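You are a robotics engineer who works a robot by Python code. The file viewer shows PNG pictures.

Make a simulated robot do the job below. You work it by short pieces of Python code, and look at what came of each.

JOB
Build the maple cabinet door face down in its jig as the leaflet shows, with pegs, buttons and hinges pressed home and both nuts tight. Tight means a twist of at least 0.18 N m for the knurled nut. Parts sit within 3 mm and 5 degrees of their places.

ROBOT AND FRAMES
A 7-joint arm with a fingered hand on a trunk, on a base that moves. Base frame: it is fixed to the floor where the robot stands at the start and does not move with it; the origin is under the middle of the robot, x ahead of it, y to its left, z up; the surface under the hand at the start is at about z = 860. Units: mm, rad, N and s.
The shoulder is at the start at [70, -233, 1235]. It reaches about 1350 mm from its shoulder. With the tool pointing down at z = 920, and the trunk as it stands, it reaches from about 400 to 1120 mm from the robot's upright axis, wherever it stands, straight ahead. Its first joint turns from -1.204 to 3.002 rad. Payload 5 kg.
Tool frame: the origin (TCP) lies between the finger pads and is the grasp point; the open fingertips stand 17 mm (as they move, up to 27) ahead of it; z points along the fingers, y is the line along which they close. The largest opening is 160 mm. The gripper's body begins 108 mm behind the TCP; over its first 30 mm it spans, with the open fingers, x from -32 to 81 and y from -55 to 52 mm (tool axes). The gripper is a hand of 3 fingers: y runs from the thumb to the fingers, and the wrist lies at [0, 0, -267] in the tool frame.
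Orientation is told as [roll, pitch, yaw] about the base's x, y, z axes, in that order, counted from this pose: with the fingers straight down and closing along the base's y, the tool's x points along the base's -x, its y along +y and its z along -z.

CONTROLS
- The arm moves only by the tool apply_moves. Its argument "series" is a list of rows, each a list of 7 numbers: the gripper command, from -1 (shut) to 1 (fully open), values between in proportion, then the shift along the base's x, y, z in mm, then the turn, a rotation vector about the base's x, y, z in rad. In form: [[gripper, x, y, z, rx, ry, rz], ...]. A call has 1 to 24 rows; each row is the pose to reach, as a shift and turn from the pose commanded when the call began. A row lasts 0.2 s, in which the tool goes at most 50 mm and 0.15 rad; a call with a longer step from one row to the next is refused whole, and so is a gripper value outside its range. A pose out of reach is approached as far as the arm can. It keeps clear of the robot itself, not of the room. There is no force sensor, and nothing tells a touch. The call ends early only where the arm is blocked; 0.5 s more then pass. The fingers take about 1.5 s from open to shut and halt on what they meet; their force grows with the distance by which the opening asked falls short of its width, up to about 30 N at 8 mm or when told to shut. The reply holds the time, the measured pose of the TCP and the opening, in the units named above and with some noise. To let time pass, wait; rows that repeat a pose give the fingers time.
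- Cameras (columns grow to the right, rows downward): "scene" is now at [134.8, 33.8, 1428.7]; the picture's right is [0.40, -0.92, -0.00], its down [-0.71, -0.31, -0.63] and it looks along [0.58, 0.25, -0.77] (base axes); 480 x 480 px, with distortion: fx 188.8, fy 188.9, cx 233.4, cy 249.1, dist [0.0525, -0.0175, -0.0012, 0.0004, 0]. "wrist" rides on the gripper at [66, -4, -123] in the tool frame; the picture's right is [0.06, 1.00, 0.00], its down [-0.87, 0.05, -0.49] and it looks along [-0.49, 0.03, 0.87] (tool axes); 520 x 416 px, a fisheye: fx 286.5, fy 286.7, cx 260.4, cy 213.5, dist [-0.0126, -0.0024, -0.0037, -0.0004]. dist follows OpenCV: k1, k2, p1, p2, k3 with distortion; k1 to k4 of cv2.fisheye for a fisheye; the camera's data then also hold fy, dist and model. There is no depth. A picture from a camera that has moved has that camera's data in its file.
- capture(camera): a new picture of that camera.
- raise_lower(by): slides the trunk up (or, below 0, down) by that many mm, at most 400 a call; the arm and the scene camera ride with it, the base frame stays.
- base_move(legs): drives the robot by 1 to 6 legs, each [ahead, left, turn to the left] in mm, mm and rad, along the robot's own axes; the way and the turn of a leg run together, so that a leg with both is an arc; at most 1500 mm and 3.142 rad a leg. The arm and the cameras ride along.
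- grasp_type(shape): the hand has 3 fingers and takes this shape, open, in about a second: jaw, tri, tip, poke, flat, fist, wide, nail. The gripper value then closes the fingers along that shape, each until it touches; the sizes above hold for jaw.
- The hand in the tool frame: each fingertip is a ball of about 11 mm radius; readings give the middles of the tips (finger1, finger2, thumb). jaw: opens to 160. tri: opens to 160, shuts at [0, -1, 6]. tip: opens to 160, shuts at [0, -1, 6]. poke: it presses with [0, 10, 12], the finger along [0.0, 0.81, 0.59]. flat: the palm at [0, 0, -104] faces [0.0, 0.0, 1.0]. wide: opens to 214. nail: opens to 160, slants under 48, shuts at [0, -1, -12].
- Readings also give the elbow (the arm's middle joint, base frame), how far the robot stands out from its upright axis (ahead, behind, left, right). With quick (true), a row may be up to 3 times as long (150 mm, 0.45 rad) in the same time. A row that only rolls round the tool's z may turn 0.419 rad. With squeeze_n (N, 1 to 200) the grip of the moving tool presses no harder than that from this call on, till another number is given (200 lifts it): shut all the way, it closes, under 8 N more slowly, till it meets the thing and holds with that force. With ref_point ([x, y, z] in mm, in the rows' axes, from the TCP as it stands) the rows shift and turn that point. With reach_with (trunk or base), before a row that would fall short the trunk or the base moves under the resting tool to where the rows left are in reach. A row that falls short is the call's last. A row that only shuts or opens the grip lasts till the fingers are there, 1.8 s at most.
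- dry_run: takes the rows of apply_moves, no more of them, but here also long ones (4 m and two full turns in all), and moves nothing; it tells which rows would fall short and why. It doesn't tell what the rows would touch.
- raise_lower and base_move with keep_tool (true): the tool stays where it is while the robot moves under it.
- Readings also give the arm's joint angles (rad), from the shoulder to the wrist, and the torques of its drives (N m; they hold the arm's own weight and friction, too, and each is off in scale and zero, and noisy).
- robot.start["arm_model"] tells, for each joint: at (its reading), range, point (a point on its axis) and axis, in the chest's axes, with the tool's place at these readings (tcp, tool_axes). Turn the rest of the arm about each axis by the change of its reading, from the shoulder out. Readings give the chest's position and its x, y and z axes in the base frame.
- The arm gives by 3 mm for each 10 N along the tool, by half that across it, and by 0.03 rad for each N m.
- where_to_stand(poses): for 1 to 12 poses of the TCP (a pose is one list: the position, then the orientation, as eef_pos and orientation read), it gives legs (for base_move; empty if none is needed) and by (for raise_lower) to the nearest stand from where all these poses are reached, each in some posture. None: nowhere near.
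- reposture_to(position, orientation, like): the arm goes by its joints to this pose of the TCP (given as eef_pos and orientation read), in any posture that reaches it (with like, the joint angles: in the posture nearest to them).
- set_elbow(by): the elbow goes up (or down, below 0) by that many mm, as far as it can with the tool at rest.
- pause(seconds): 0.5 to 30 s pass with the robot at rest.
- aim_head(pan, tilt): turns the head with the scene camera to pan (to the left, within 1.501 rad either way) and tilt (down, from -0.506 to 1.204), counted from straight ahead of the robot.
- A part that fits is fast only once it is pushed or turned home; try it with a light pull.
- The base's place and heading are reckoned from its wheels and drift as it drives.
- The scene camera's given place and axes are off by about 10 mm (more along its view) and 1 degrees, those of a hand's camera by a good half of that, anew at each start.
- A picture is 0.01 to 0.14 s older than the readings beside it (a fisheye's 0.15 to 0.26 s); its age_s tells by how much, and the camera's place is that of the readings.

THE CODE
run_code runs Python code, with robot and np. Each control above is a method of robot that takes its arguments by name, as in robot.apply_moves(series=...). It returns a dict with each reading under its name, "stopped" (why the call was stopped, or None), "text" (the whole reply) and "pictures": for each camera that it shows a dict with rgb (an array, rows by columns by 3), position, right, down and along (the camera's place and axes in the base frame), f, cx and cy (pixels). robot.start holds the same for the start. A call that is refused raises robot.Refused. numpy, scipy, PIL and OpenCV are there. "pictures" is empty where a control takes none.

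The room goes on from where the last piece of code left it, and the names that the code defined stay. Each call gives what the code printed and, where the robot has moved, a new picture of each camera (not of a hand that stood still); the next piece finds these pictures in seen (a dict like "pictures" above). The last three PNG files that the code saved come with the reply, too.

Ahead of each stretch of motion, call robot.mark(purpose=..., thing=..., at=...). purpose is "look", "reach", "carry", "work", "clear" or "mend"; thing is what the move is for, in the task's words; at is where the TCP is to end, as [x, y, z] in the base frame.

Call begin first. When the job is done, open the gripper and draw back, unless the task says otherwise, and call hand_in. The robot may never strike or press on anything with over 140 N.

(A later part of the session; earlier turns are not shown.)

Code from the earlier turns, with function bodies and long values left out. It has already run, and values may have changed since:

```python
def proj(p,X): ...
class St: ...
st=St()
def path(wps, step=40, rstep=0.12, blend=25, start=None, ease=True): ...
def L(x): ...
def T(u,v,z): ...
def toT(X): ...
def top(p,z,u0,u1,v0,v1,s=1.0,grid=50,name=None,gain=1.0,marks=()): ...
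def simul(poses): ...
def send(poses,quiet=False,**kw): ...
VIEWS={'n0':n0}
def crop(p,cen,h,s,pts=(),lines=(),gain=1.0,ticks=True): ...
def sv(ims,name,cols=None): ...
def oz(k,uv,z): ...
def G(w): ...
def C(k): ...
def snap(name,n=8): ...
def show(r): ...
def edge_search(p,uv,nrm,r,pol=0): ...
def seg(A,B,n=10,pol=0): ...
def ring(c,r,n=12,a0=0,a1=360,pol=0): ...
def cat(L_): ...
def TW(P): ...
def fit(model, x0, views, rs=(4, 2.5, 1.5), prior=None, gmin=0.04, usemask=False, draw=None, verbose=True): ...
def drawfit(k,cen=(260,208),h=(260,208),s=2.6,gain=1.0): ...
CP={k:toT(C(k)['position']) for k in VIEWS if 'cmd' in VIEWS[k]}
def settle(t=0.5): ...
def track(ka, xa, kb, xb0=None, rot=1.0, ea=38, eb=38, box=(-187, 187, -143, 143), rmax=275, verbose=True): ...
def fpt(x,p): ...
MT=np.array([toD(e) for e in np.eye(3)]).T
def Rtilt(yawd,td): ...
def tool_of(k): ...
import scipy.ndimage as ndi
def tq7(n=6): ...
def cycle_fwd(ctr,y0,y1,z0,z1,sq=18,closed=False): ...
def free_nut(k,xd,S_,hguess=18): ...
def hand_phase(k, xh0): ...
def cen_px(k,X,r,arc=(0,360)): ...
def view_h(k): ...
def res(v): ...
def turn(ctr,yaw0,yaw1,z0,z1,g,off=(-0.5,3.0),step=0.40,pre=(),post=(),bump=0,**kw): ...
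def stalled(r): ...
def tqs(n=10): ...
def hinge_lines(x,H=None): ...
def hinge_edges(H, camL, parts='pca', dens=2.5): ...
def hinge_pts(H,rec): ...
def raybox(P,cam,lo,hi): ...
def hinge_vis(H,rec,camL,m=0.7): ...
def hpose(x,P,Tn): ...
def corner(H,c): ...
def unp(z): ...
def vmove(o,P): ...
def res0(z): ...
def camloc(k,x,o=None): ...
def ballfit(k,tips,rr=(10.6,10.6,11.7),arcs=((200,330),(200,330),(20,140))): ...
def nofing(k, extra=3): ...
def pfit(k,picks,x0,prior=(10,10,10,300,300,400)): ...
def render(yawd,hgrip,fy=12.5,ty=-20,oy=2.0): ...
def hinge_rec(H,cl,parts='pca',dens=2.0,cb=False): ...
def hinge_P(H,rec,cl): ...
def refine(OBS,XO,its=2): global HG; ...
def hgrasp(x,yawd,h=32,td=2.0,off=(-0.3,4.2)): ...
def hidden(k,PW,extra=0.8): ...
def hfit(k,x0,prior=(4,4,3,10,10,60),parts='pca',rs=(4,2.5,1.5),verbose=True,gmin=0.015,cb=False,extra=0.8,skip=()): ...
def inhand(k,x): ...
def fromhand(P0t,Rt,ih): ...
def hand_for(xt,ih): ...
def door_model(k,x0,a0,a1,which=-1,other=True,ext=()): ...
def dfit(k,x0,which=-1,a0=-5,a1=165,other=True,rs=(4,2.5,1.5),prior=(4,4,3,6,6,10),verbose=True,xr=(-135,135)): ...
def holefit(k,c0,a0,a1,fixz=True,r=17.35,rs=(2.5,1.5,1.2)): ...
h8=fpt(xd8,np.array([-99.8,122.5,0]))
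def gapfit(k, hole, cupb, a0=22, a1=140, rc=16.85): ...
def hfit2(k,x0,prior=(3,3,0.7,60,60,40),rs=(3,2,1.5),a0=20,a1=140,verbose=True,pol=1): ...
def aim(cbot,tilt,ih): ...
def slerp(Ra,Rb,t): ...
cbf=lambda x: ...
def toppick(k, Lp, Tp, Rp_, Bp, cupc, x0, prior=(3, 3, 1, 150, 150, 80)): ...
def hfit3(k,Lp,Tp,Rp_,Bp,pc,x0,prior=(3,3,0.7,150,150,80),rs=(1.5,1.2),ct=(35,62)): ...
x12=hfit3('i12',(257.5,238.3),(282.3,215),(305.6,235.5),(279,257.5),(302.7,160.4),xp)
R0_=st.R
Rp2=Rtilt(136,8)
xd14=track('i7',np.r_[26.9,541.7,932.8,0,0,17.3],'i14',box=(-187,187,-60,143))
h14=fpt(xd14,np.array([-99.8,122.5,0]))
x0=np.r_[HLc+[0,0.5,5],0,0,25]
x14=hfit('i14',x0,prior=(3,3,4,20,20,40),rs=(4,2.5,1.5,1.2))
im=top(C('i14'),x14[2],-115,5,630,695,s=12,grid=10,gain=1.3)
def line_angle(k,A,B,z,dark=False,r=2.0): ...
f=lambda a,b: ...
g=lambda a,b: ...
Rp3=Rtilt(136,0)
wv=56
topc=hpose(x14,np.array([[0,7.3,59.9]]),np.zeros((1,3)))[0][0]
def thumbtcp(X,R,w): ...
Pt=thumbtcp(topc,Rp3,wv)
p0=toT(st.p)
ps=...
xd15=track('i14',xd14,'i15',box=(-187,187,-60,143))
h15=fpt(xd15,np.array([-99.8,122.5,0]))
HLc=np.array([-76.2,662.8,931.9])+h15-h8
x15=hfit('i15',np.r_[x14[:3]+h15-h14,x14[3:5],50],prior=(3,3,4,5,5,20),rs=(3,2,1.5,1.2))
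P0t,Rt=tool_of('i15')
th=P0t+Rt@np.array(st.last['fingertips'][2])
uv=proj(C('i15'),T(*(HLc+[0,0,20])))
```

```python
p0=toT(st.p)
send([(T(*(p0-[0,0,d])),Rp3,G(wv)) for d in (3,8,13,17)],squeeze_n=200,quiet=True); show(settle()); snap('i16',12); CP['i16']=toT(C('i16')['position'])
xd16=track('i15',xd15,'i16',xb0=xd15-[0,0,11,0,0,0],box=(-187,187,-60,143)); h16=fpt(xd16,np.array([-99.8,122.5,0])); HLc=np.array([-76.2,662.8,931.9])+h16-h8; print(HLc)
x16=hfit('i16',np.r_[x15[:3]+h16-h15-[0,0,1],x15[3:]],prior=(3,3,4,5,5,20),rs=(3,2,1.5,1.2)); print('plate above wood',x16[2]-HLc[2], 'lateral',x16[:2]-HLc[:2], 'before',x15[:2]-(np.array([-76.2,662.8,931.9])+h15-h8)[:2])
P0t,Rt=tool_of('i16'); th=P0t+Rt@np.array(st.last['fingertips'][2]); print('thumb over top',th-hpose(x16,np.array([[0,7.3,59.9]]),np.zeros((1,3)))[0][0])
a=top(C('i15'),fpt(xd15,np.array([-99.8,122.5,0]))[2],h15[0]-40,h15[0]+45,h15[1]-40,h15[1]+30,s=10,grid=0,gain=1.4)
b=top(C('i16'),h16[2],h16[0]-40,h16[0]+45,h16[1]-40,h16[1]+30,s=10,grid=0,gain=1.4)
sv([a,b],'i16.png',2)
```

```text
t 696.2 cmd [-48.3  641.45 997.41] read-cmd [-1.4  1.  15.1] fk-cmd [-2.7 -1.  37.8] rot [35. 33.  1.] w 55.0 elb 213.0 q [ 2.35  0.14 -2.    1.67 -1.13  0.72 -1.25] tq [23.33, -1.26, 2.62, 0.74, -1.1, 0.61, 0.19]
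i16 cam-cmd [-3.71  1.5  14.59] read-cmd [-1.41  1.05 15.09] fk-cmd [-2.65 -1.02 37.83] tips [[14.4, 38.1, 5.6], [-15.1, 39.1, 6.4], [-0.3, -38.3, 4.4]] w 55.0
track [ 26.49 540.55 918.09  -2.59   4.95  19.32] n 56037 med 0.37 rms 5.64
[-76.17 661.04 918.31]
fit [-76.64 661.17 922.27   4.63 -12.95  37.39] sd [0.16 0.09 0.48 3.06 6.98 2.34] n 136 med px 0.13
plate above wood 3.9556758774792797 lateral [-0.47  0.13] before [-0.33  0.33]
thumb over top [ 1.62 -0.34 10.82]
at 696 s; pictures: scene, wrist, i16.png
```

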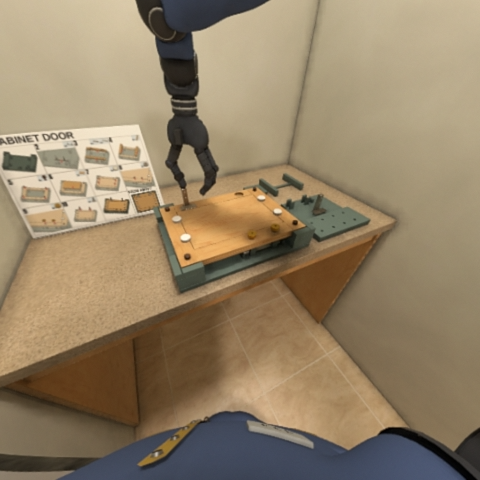

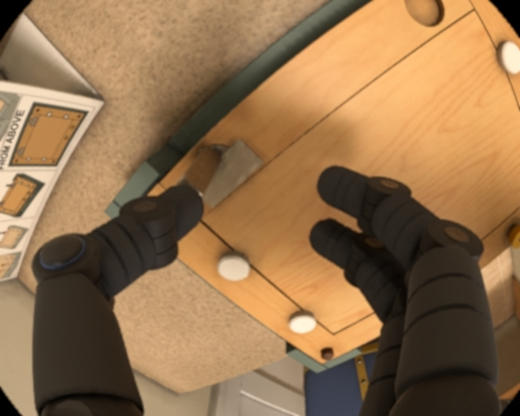

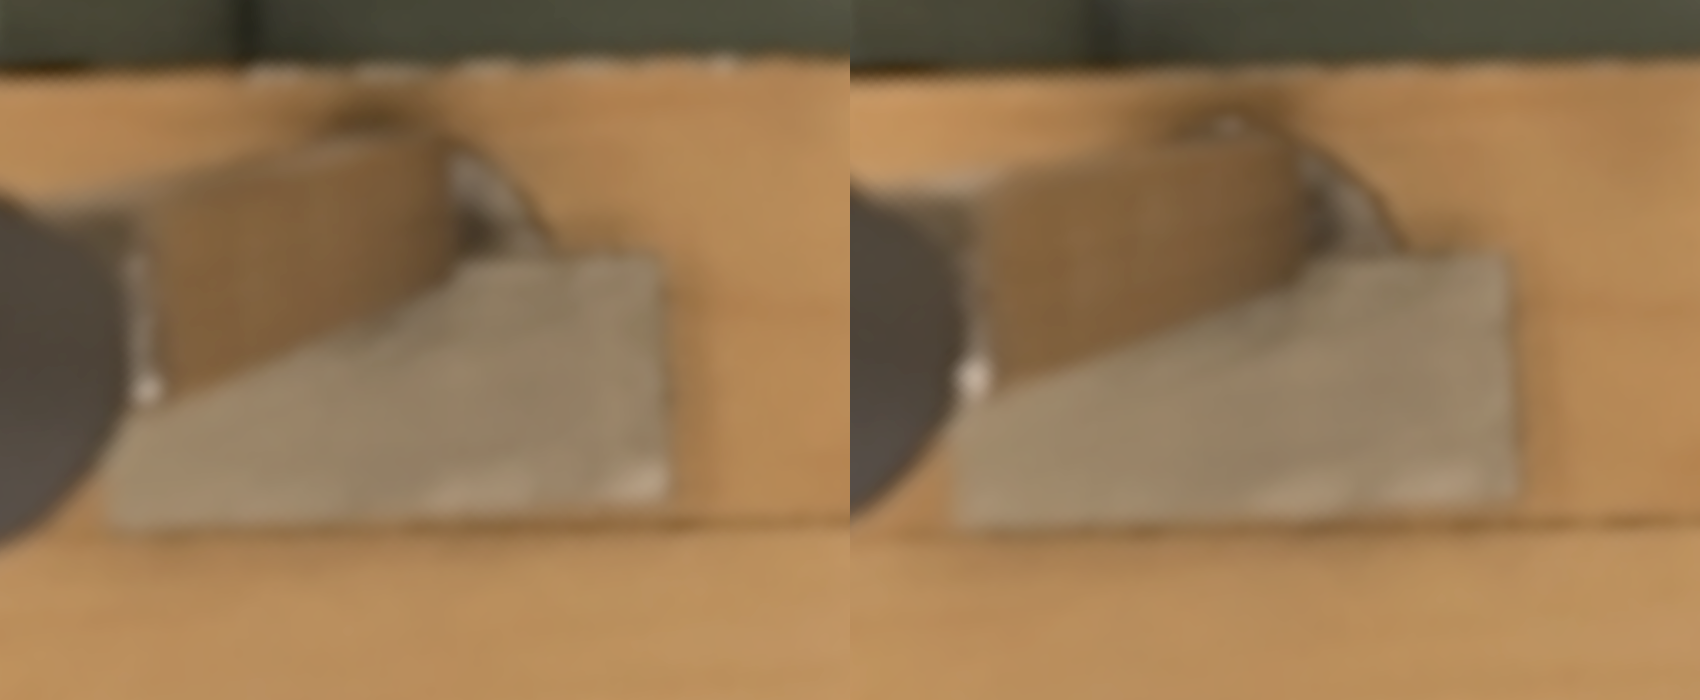

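```python
p1=toT(st.p)
send([(T(*(p1-[0.3,0,d])),Rp3,G(wv)) for d in (4,8.5)],squeeze_n=200,quiet=True); show(settle()); snap('i17',12); CP['i17']=toT(C('i17')['position'])
xd17=track('i16',xd16,'i17',xb0=xd16-[0,0,7,0,0,0],box=(-187,187,-60,143)); h17=fpt(xd17,np.array([-99.8,122.5,0])); HLc=np.array([-76.2,662.8,931.9])+h17-h8; print(HLc)
x17=hfit('i17',np.r_[x16[:3]+h17-h16-[0,0,0.5],x15[3:]],prior=(3,3,4,5,5,20),rs=(3,2,1.5,1.2)); print('plate above wood',x17[2]-HLc[2], 'lateral',x17[:2]-HLc[:2])
P0t,Rt=tool_of('i17'); th=P0t+Rt@np.array(st.last['fingertips'][2]); print('thumb over top',th-hpose(x17,np.array([[0,7.3,59.9]]),np.zeros((1,3)))[0][0])
c=top(C('i17'),h17[2],h17[0]-40,h17[0]+45,h17[1]-40,h17[1]+30,s=10,grid=0,gain=1.4)
sv([b,c],'i17.png',2)
```

```text
t 697.5 cmd [-48.6  641.45 988.91] read-cmd [-1.8  2.3 20.9] fk-cmd [-1.9  1.4 45.3] rot [51. 48.  3.] w 56.1 elb 222.0 q [ 2.34  0.15 -1.99  1.68 -1.11  0.7  -1.24] tq [14.09, -5.98, -2.39, 5.05, -1.28, 0.78, 0.18]
i17 cam-cmd [-3.88  2.52 21.95] read-cmd [-1.84  2.26 20.89] fk-cmd [-1.91  1.41 45.28] tips [[14.4, 38.1, 5.6], [-15.1, 39.1, 6.4], [-0.3, -38.9, 3.7]] w 56.1
track [ 26.4  540.64 910.41  -2.91   5.56  20.2 ] n 55638 med 0.35 rms 6.04
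[-76.37 661.04 910.66]
fit [-77.67 660.61 912.52  -1.92 -12.18  43.58] sd [0.18 0.09 0.5  3.03 8.26 2.67] n 147 med px 0.2
plate above wood 1.8607047840699806 lateral [-1.3  -0.43]
thumb over top [ 1.92  0.25 12.82]
at 698 s; pictures: scene, wrist, i17.png
```

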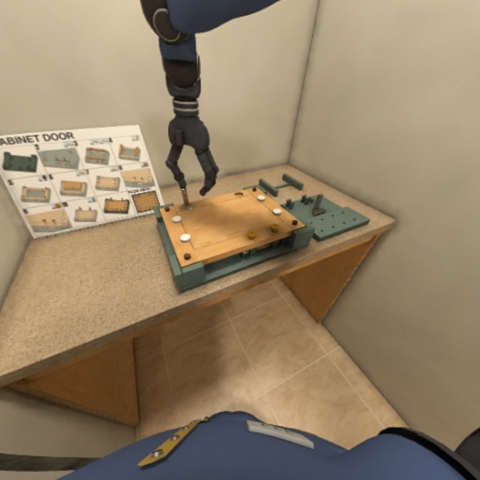

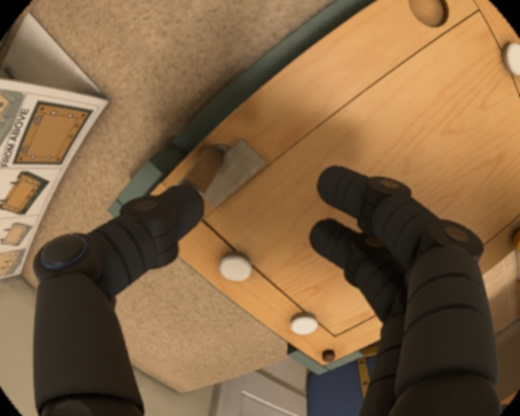

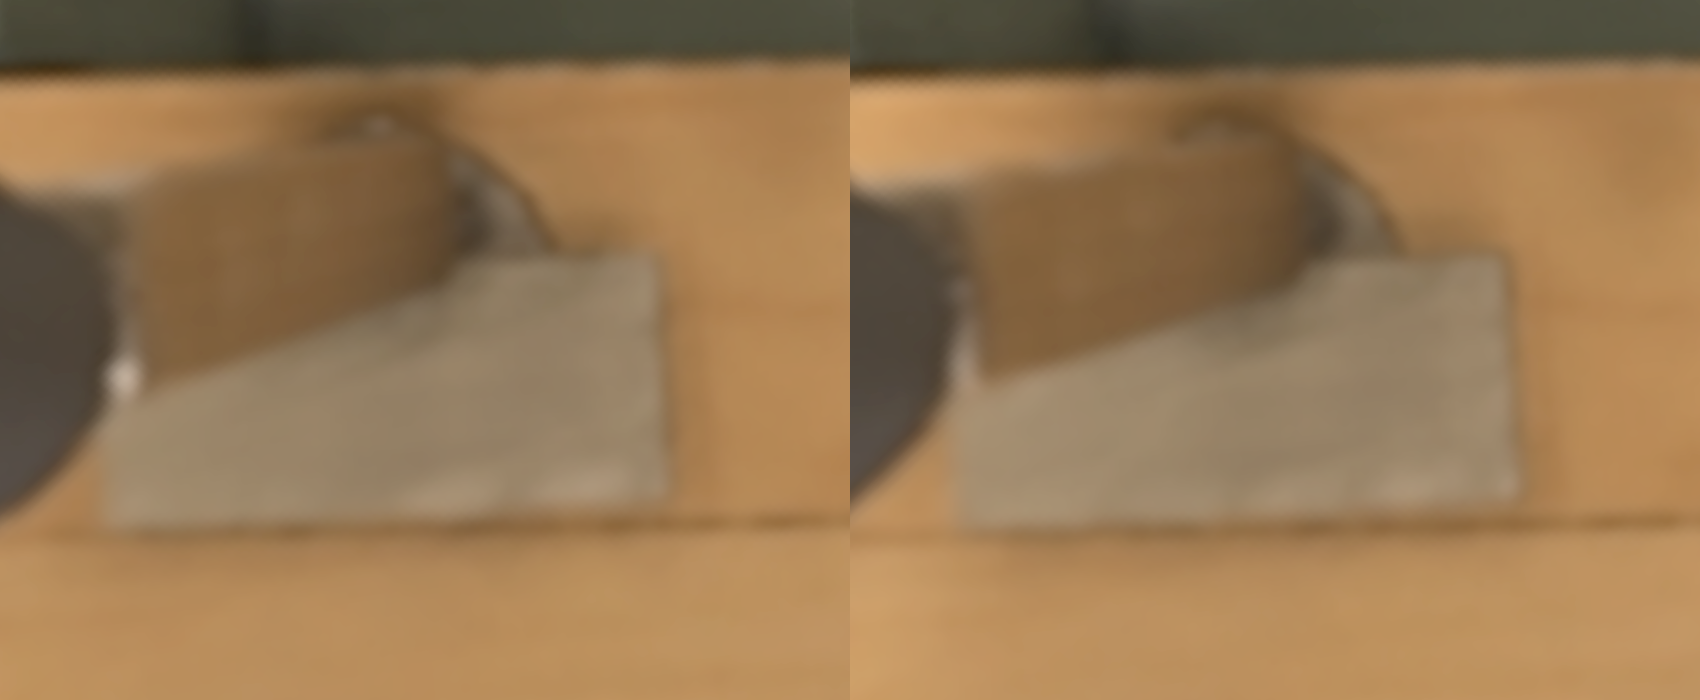

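```python
ih12=inhand('i12',x12); zt=ih12[1]@np.array([0,0,1.]); print('hinge axis in tool',zt, np.degrees(np.arctan2(zt[1],-zt[2])))
x2t=np.array([390.7,519.4,880.3,0,0,17.])
pg,Rg=hgrasp(x2t,136.0,h=31,td=5.5,off=(0.2,5.5)); print(pg)
robot.mark(purpose='clear',thing='first hinge',at=L(T(-48,641,1024)))
p0=toT(st.p)
send([(T(*(p0+[0,0,d])),Rp3,G(wv)) for d in (10,22)],squeeze_n=200,quiet=True) if False else None
ps=[(T(*(p0+[0,0,d])),Rp3,G(wv)) for d in (10,24,36)]
send(ps,squeeze_n=200,quiet=True)
robot.mark(purpose='reach',thing='second hinge',at=L(T(*pg)))
ps=path([(T(20,628,1030),Rp3,G(50)),(T(pg[0]-30,pg[1]+8,995),Rg,G(42)),(T(pg[0],pg[1],963),Rg,G(40))],step=44,blend=25)
print(len(ps),simul(ps))
send(ps,squeeze_n=200,quiet=True); show(settle()); snap('j1',10); CP['j1']=toT(C('j1')['position'])
xj1=hfit('j1',x2t,prior=(4,4,1.5,3,3,30),rs=(4,2.5,1.5))
sv([drawfit('j1',(268,175),(60,60),7,gain=1.8)],'j1.png',1)
```

```text
hinge axis in tool [ 0.07  0.11 -0.99] 6.554749040590318
[386.09 531.81 916.35]
12 (array([ 2.44,  0.52, -2.48,  1.68, -1.23,  0.66, -1.89]), np.float64(384.401754118213), np.float64(0.003009134636874914))
t 703.4 cmd [386.09 531.81 963.  ] read-cmd [-0.9 -1.5 -0.4] fk-cmd [-4.3 -3.7 26. ] rot [2. 5. 4.] w 41.3 elb 375.0 q [ 2.45  0.51 -2.48  1.69 -1.22  0.66 -1.89] tq [45.0, -11.17, 14.52, -8.99, -0.36, 0.12, 0.24]
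j1 cam-cmd [-3.45  0.56 -0.98] read-cmd [-0.89 -1.53 -0.4 ] fk-cmd [-4.27 -3.74 26.  ] tips [[15.4, 30.1, 6.8], [-15.0, 29.6, 6.3], [0.4, -32.1, 4.2]] w 41.3
fit [391.19 520.23 881.03   9.41  -0.43  15.15] sd [0.05 0.1  0.23 1.77 1.32 2.51] n 188 med px 0.17
at 703 s; pictures: scene, wrist, j1.png
```

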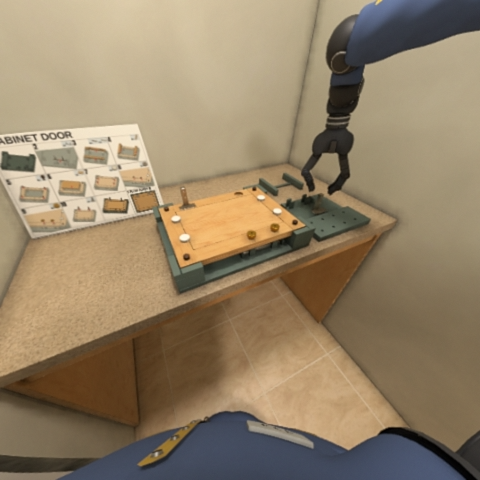

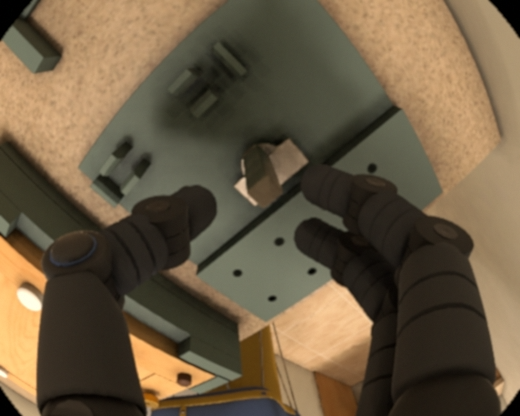

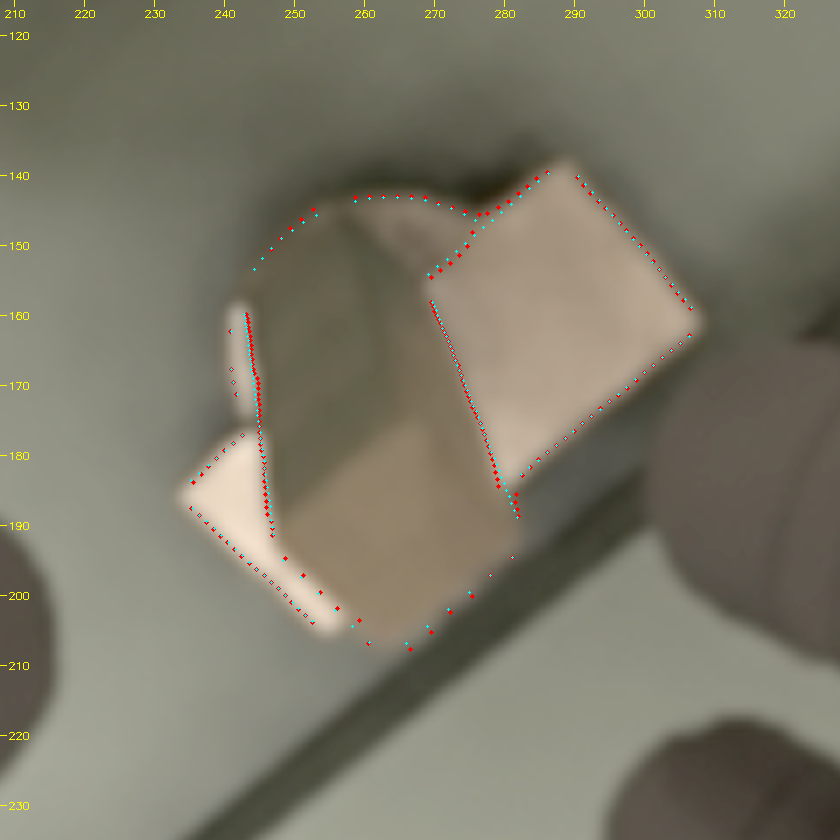

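```python
x=xj1.copy(); x[:3]-=0.6*np.array([0.27,0.25,1])
pg,Rg=hgrasp(x,136.0,h=31,td=5.5,off=(0.2,5.5)); print(pg)
ps=path([(T(pg[0],pg[1],pg[2]+28),Rg,G(34)),(T(*pg),Rg,G(25))],step=17,blend=3)
send(ps,squeeze_n=22,quiet=True); show(settle()); snap('j2',10); CP['j2']=toT(C('j2')['position'])
xj2=hfit('j2',np.r_[x[:3],0,0,15],prior=(3,3,1.0,4,4,10),rs=(4,2.5,1.5)); im1=drawfit('j2',(270,205),(70,70),6,gain=2)
P0t,Rt=tool_of('j2'); print('arm centre in tool',Rt.T@(hpose(xj2,np.array([[0,8.38,31.]]),np.zeros((1,3)))[0][0]-P0t))
print(ballfit('j2',np.array(VIEWS['j2']['read']['fingertips']),arcs=((240,370),(240,370),(-10,120))))
sv([im1],'j2.png',1)
```

```text
[386.43 532.2  916.55]
t 705.1 cmd [386.43 532.2  916.55] read-cmd [-4.3 -0.5  0.5] fk-cmd [-5.6 -3.  26.2] rot [2. 5. 4.] w 25.0 elb 403.0 q [ 2.37  0.55 -2.43  1.71 -1.23  0.58 -1.86] tq [46.88, -10.5, 15.4, -8.26, -0.29, 0.11, 0.19]
j2 cam-cmd [-4.55  1.43 -1.41] read-cmd [-4.33 -0.5   0.45] fk-cmd [-5.63 -3.03 26.22] tips [[14.8, 22.8, 6.1], [-14.5, 23.3, 6.8], [0.6, -23.4, 4.8]] w 25.0
fit [392.95 519.54 880.56   2.96  -1.78  21.29] sd [0.07 0.1  0.21 1.61 1.32 3.32] n 134 med px 0.23
arm centre in tool [1.22 7.06 5.67]
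[[ 14.69  21.96   6.1 ]
 [-12.77  21.08   6.8 ]
 [ -0.61 -23.25   4.8 ]]
at 705 s; pictures: scene, wrist, j2.png
```

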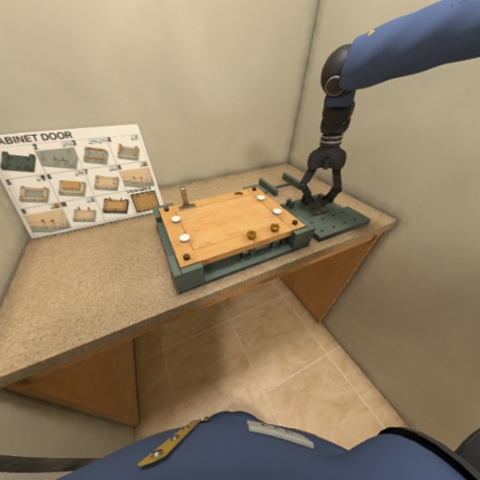

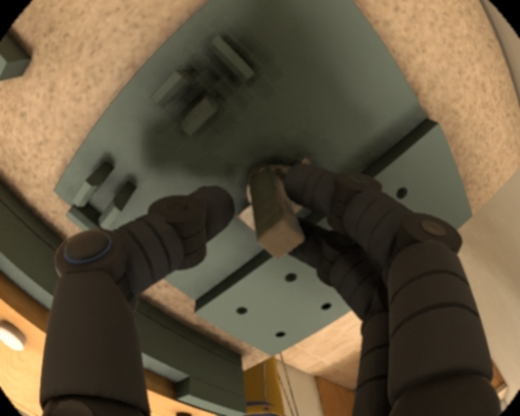

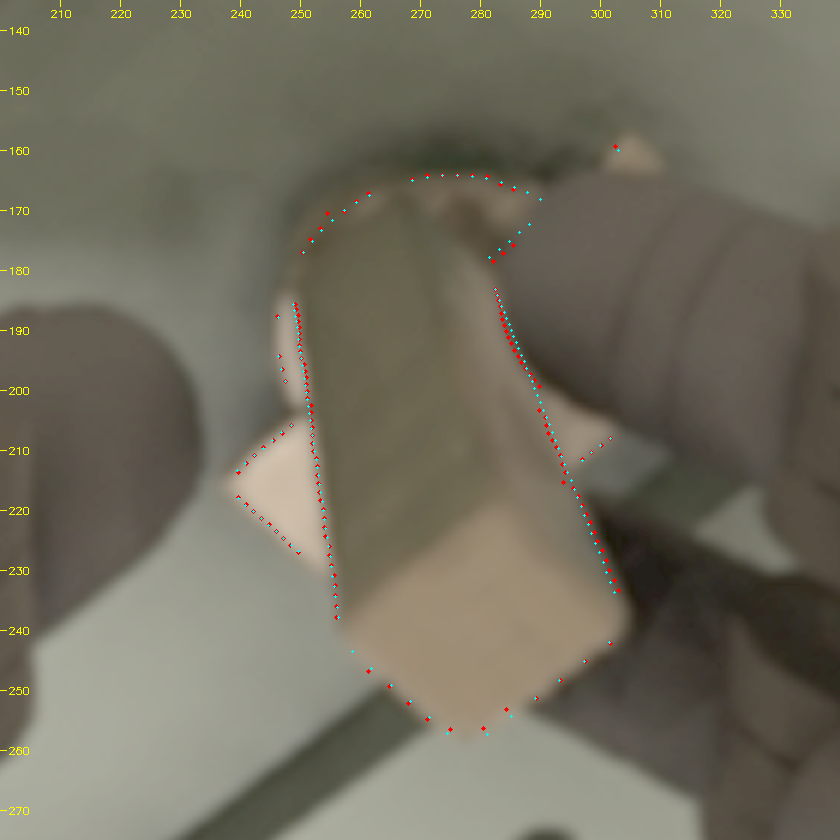

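```python
pg2=pg+[1.3,0,0]
send([(T(*pg2),Rg,G(18)),(T(*pg2),Rg,-1)],squeeze_n=22); f=np.array(st.last['fingertips']); print(f)
snap('j3',8); CP['j3']=toT(C('j3')['position'])
xj3=hfit('j3',np.r_[xj2[:3],0,0,18],prior=(3,3,0.5,30,30,30),rs=(3,2,1.5)); ih=inhand('j3',xj3); print(ih[0])
sv([drawfit('j3',(270,205),(70,70),6,gain=2),crop(C('j3'),(270,205),(70,70),6,gain=2,lines=hinge_lines(xj3))],'j3.png',2)
```

```text
t 706.5 cmd [387.73 532.2  916.55] read-cmd [-1.3  0.4  0.1] fk-cmd [-5.5 -2.3 26.7] rot [2. 5. 4.] w 7.4 elb 409.0 q [ 2.37  0.55 -2.43  1.71 -1.23  0.58 -1.86] tq [47.02, -10.51, 15.75, -8.07, -0.33, 0.09, 0.24]
[[ 14.2  12.9   6.1]
 [-15.3  14.2   5.6]
 [  0.1 -12.9   4.4]]
j3 cam-cmd [-4.51  1.11 -1.21] read-cmd [-1.28  0.4   0.05] fk-cmd [-5.46 -2.31 26.7 ] tips [[14.2, 12.9, 6.1], [-15.3, 14.2, 5.6], [0.1, -12.9, 4.4]] w 7.4
fit [393.23 519.85 881.44  -3.46   0.49  40.01] sd [0.09 0.12 0.29 2.51 2.27 6.98] n 52 med px 0.17
[-5.06  9.11 36.15]
at 706 s; pictures: scene, wrist, j3.png
```

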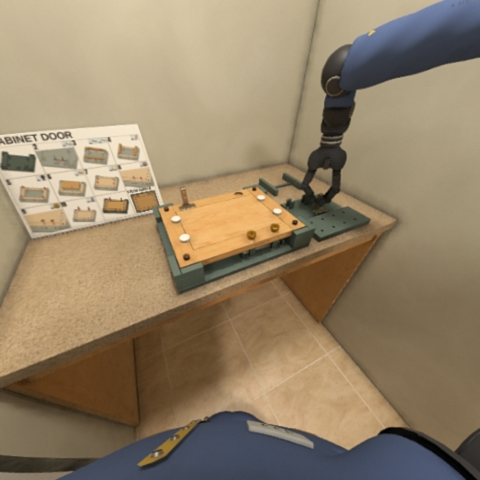

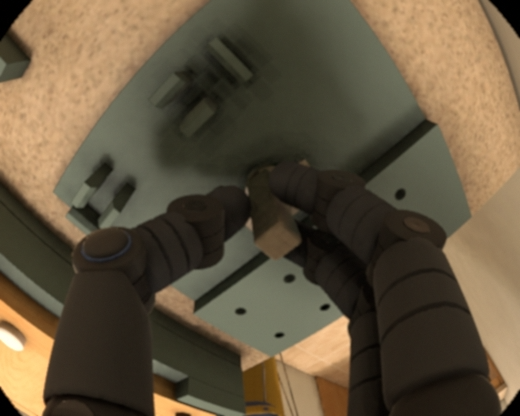

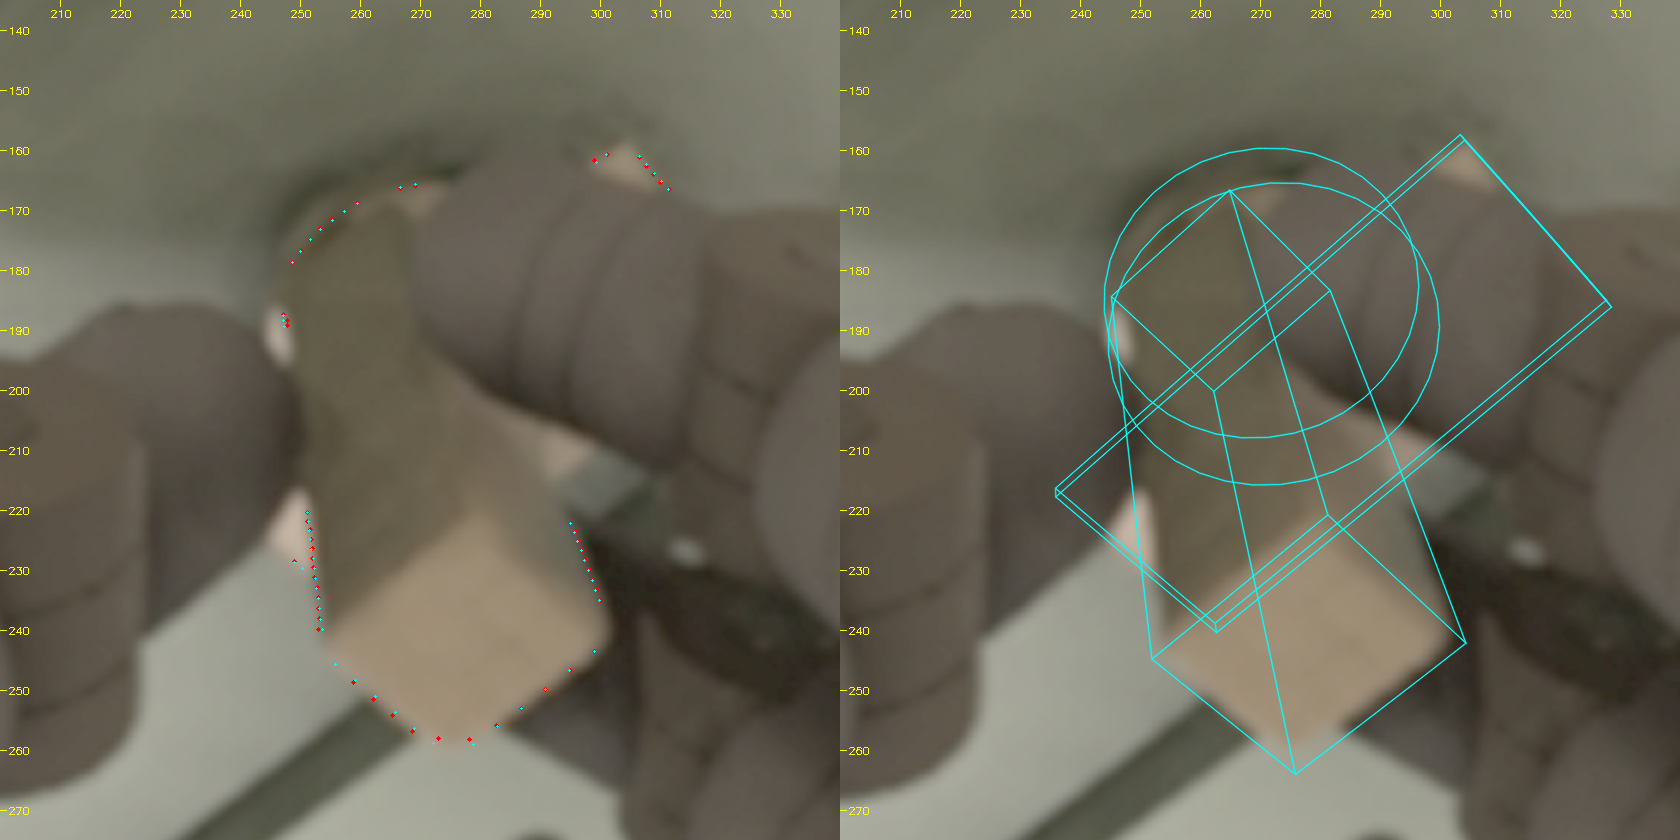

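```python
xj3b=xj3.copy(); xj3b[:3]-=0.6*np.array([0.3,0.3,1]); xj3b[5]=30; ih=inhand('j3',xj3b)
HRn=np.array([123.8,666.8,932.8])
ph,Rc=aim(HRn+[0,1.0,27],[65,0,17],ih); p0=toT(st.p); print(ph)
pe,_=aim(HRn+[0,0,-10],[0,0,17],ih)
robot.mark(purpose='carry',thing='second hinge',at=L(T(*pe)))
ps=[(T(*(p0+[0,0,6])),st.R,-1)]+path([(T(p0[0]-3,p0[1]+2,985),st.R,-1),(T(300,585,1022),None,-1),(T(ph[0]+35,ph[1]-14,1022),Rc,-1),(T(*ph),Rc,-1)],step=34,blend=25,start=(T(*(p0+[0,0,6])),st.R,-1))
print(len(ps),simul(ps))
send(ps,squeeze_n=22,quiet=True); show(settle()); snap('j4',12); CP['j4']=toT(C('j4')['position'])
xj4=hfit('j4',fromhand(*tool_of('j4'),ih),prior=(3,3,0.5,40,40,40),rs=(3,2,1.5)); print(inhand('j4',xj4)[0])
sv([drawfit('j4',(275,190),(70,70),6,gain=1.5),crop(C('j4'),(275,190),(70,70),6,gain=1.5,lines=[TW(ring(HRn,17.35,40)[0])])],'j4.png',2)
```

```text
[ 117.85  677.12 1007.49]
14 (array([ 2.34,  0.18, -2.17,  1.52, -1.26,  0.72, -1.57]), np.float64(406.2160581167976), np.float64(0.0011572096640257265))
t 710.3 cmd [ 117.85  677.12 1007.49] read-cmd [-3.8  1.2 -0.5] fk-cmd [-5.1 -2.9 25.2] rot [-4.  1.  4.] w 6.7 elb 242.0 q [ 2.33  0.18 -2.16  1.52 -1.27  0.71 -1.58] tq [49.6, 4.38, 13.89, -9.77, -0.19, 0.05, 0.22]
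j4 cam-cmd [-5.68  1.01  0.04] read-cmd [-3.76  1.15 -0.49] fk-cmd [-5.11 -2.89 25.15] tips [[14.2, 12.9, 6.1], [-15.3, 14.2, 5.6], [0.1, -12.9, 4.4]] w 6.7
fit [123.76 667.68 973.2   84.53   5.1   59.33] sd [0.1  0.12 0.28 2.69 2.08 6.34] n 50 med px 0.14
[-4.19  9.21 34.6 ]
at 710 s; pictures: scene, wrist, j4.png
```

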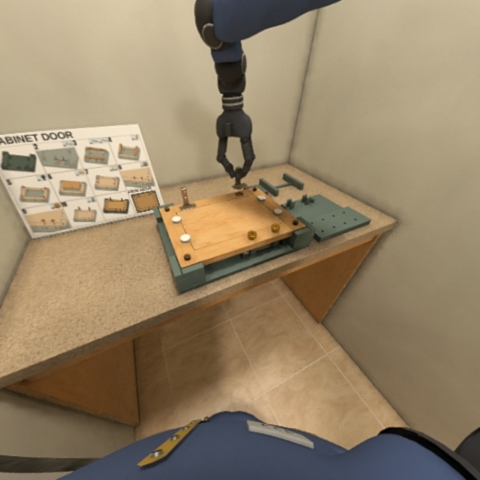

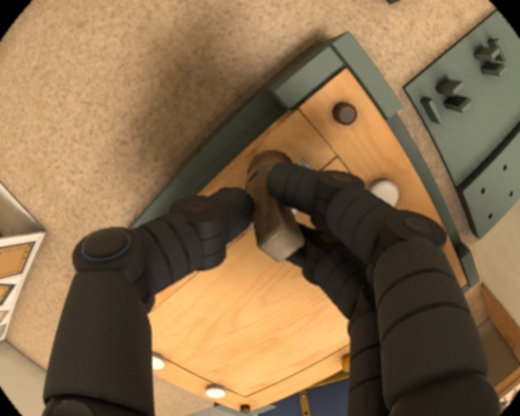

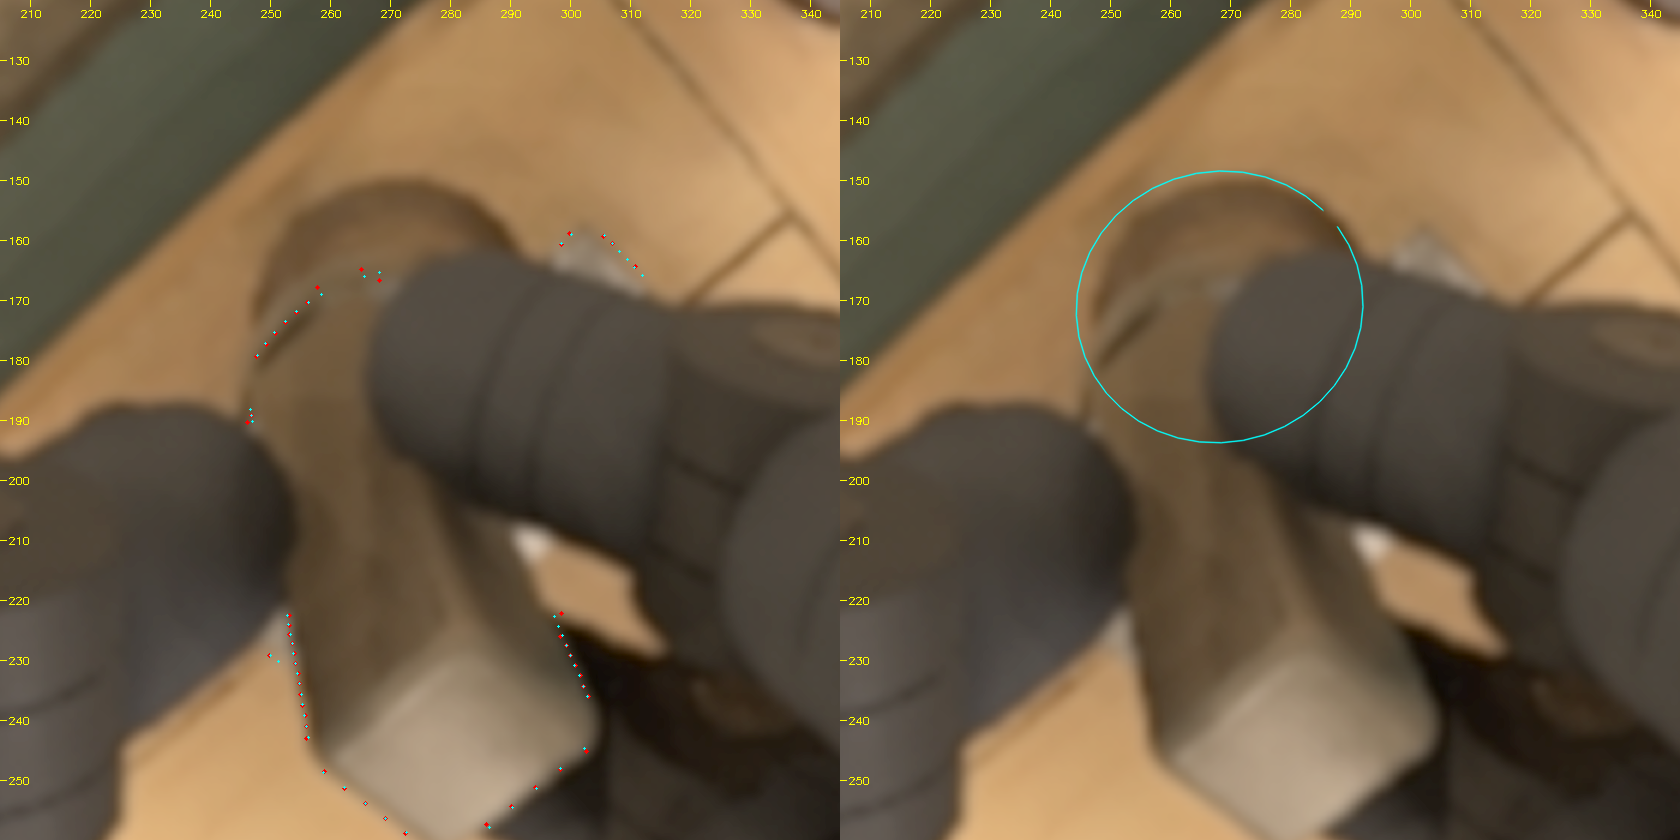

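```python
def dfitR(k,x0,rs=(3,2,1.5)):
    L_=[ring((99.8,122.5,0),17.35,40,0,150),seg((60,145.2,0),(135,145.2,0),20),seg((-100,-145.2,0),(20,-145.2,0),12),seg((189.3,-60,0),(189.3,100,0),20),seg((-189.3,-120,0),(-189.3,40,0),10)]
    P,Tn,pol=cat(L_); keep=~hidden(k,hpose(x0,P,Tn)[0],5); P=P[keep];Tn=Tn[keep]
    def m(x,kk):
        A,B=hpose(x,P,Tn); return A,B,np.zeros(len(A))
    return fit(m,x0,[k],rs=rs,prior=(3,3,1.5,3,3,5),gmin=0.02)
hj=holefit('j4',[124.2,665.2,932.8],-3,150)
xdj=np.r_[0,0,932.8,0,0,17.5]; xdj[:2]=hj[:2]-fpt(xdj,np.array([99.8,122.5,0]))[:2]; print(xdj)
xj=dfitR('j4',xdj); print(fpt(xj,np.array([99.8,122.5,0])))
xm=xj4.copy(); xm[:3]-=1.0*np.array([0.3,0.3,1]); xm[5]=45; ih=inhand('j4',xm)
ph,Rc=aim(hj+[-0.3,1.6,3.2],[65,0,17],ih); print(ph)
ps=path([(T(*(ph+[0,0,8])),Rc,-1),(T(*ph),Rc,-1)],step=10,blend=3)
send(ps,squeeze_n=22,quiet=True); show(settle()); snap('j5',12); CP['j5']=toT(C('j5')['position'])
xd5=track('j4',xdj,'j5',box=(-187,187,-143,143)); hj5=fpt(xd5,np.array([99.8,122.5,0])); print('hole',hj5)
xp=fromhand(*tool_of('j5'),ih)
xj5=hfit2('j5',xp,rs=(2.5,1.5,1.2),pol=-1); print(inhand('j5',xj5)[0],'cup',cbf(xj5))
sv([drawfit('j5',(275,205),(60,60),7,gain=1.6),crop(C('j5'),(268,182),(30,30),14,gain=1.7,lines=[TW(ring(hj5,17.35,40)[0])])],'j5.png',2)
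```

```text
fit [124.64 664.93 932.8 ] sd [0.07 0.06 0.02] n 29 med px 0.09
[ 26.99 540.7  932.8    0.     0.    17.5 ]
fit [ 27.68 541.31 935.43   7.76  -0.    18.41] sd [0.21 0.22 0.18 1.66 1.69 1.81] n 75 med px 0.16
[125.21 665.63 936.39]
[118.52 675.59 983.07]
t 711.9 cmd [118.52 675.59 983.07] read-cmd [-2.8  1.3  1.2] fk-cmd [-3.3 -4.  26.4] rot [2. 3. 2.] w 6.7 elb 251.0 q [ 2.3   0.19 -2.16  1.54 -1.26  0.69 -1.53] tq [50.6, 3.77, 14.41, -9.89, -0.22, 0.13, 0.18]
j5 cam-cmd [-3.22  1.39  1.5 ] read-cmd [-2.81  1.27  1.23] fk-cmd [-3.25 -3.99 26.43] tips [[14.2, 12.9, 6.1], [-15.3, 14.2, 5.6], [0.1, -12.9, 4.4]] w 6.7
track [ 25.07 541.66 931.86   0.22  -1.27  16.42] n 67550 med 0.31 rms 5.35
hole [122.84 665.78 932.01]
fit [123.34 664.11 948.24  54.17  15.35  60.94] sd [0.07 0.1  0.3  2.06 1.87 6.23] n 70 med px 0.13
[-5.74  9.37 35.32] cup [123.13 664.77 936.05]
at 712 s; pictures: scene, wrist, j5.png
```

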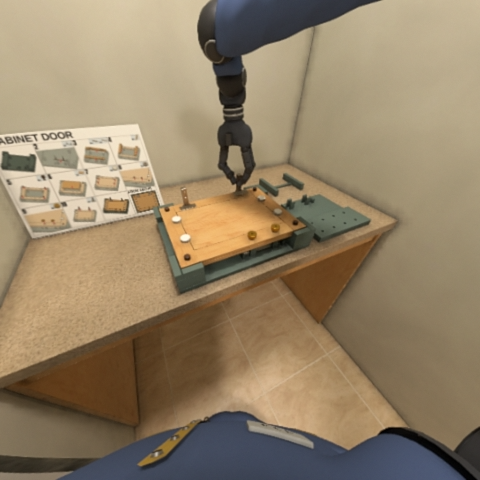

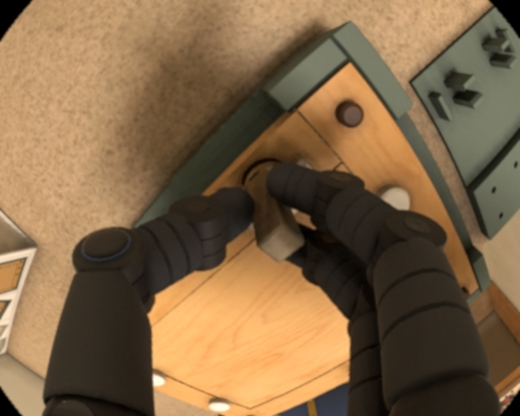

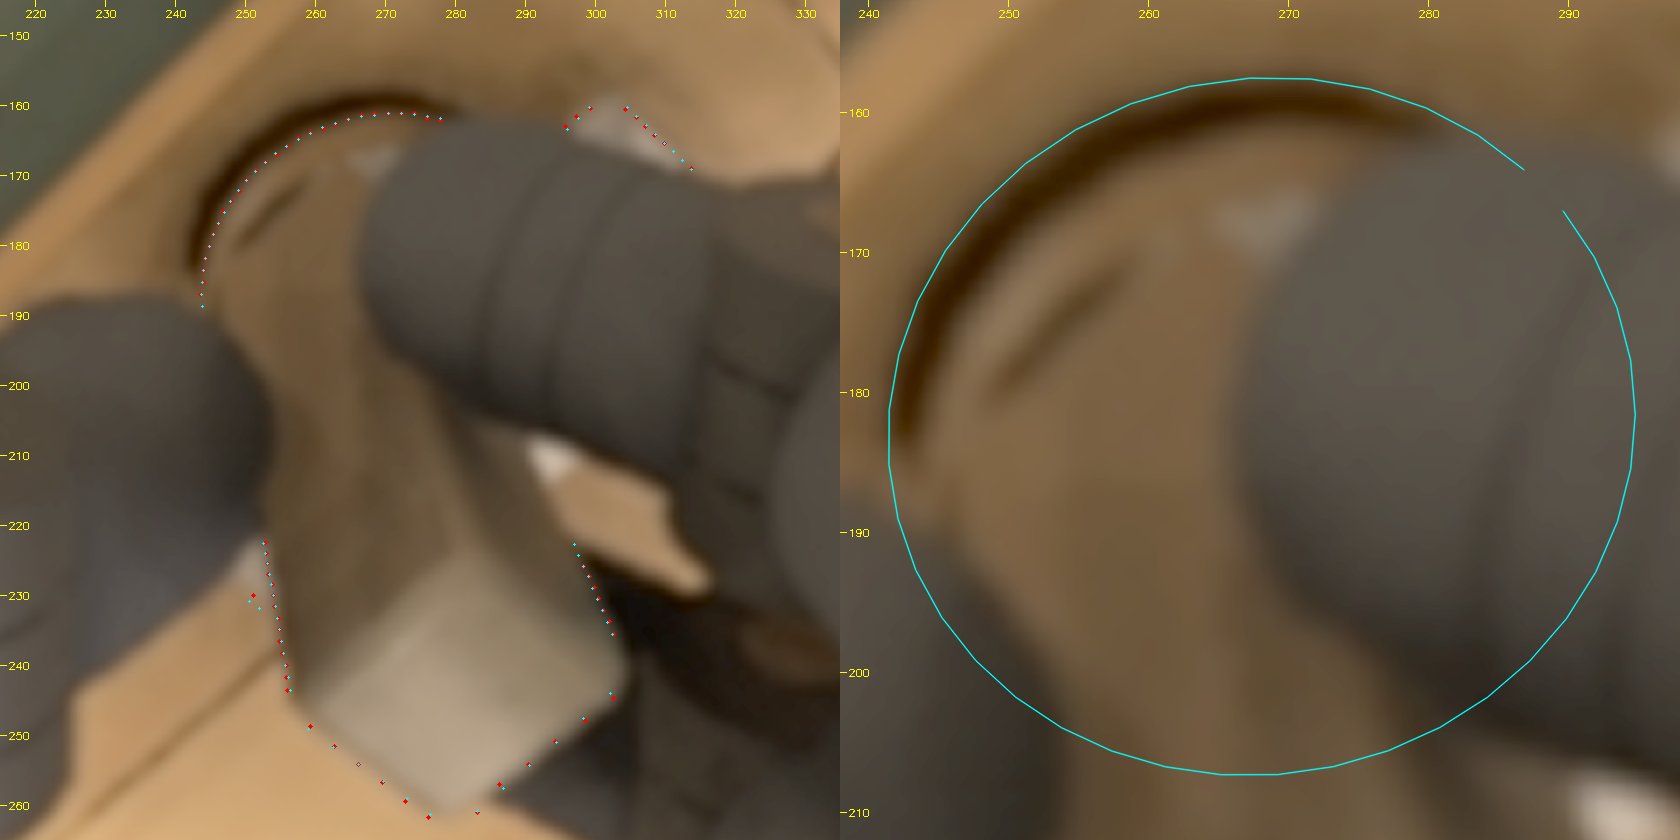

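```python
xm=xj5.copy(); xm[5]=57; ih=inhand('j5',xm)
ps=[]
for d,tl in (([0,1.7,3.0],64),([0,1.7,1.2],70),([0,1.4,-0.2],70),([0,1.1,-1.0],68),([0,0.3,-1.6],64),([0,-0.4,-2.2],60),([0,-0.6,-3.0],55)):
    ph,Rc=aim(hj5+d,[tl,4,17],ih); ps.append((T(*ph),Rc,-1))
print(toT(ps[0][0])-toT(st.p))
send(ps,squeeze_n=22,quiet=True); show(settle()); snap('j6',12); CP['j6']=toT(C('j6')['position'])
xd6=track('j5',xd5,'j6',box=(-187,187,-143,143)); hj6=fpt(xd6,np.array([99.8,122.5,0])); print('hole',hj6)
xp=fromhand(*tool_of('j6'),ih); print(xp)
sv([crop(C('j6'),(275,205),(60,60),7,gain=1.6),crop(C('j6'),(275,205),(60,60),7,gain=1.6,lines=hinge_lines(xp)+[TW(ring(hj6,17.35,40)[0])])],'j6.png',2)
```

```text
[-1.23  1.74 -1.17]
t 714.2 cmd [117.28 675.64 975.79] read-cmd [-3.8  1.9  1.6] fk-cmd [-4.3 -4.  26.1] rot [ 3. -1.  5.] w 6.8 elb 249.0 q [ 2.29  0.18 -2.15  1.54 -1.27  0.67 -1.49] tq [49.13, 4.04, 13.88, -8.11, -0.58, 0.7, 0.21]
j6 cam-cmd [-3.73  1.62  0.66] read-cmd [-3.78  1.89  1.61] fk-cmd [-4.31 -4.04 26.06] tips [[14.2, 12.9, 6.1], [-15.3, 14.2, 5.6], [0.1, -12.9, 4.4]] w 6.8
track [ 25.4  541.69 931.92   0.07   0.41  16.02] n 68308 med 0.29 rms 5.33
hole [123.22 665.77 931.89]
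[122. 664. 941.  55.   4.  17.]
at 714 s; pictures: scene, wrist, j6.png
```

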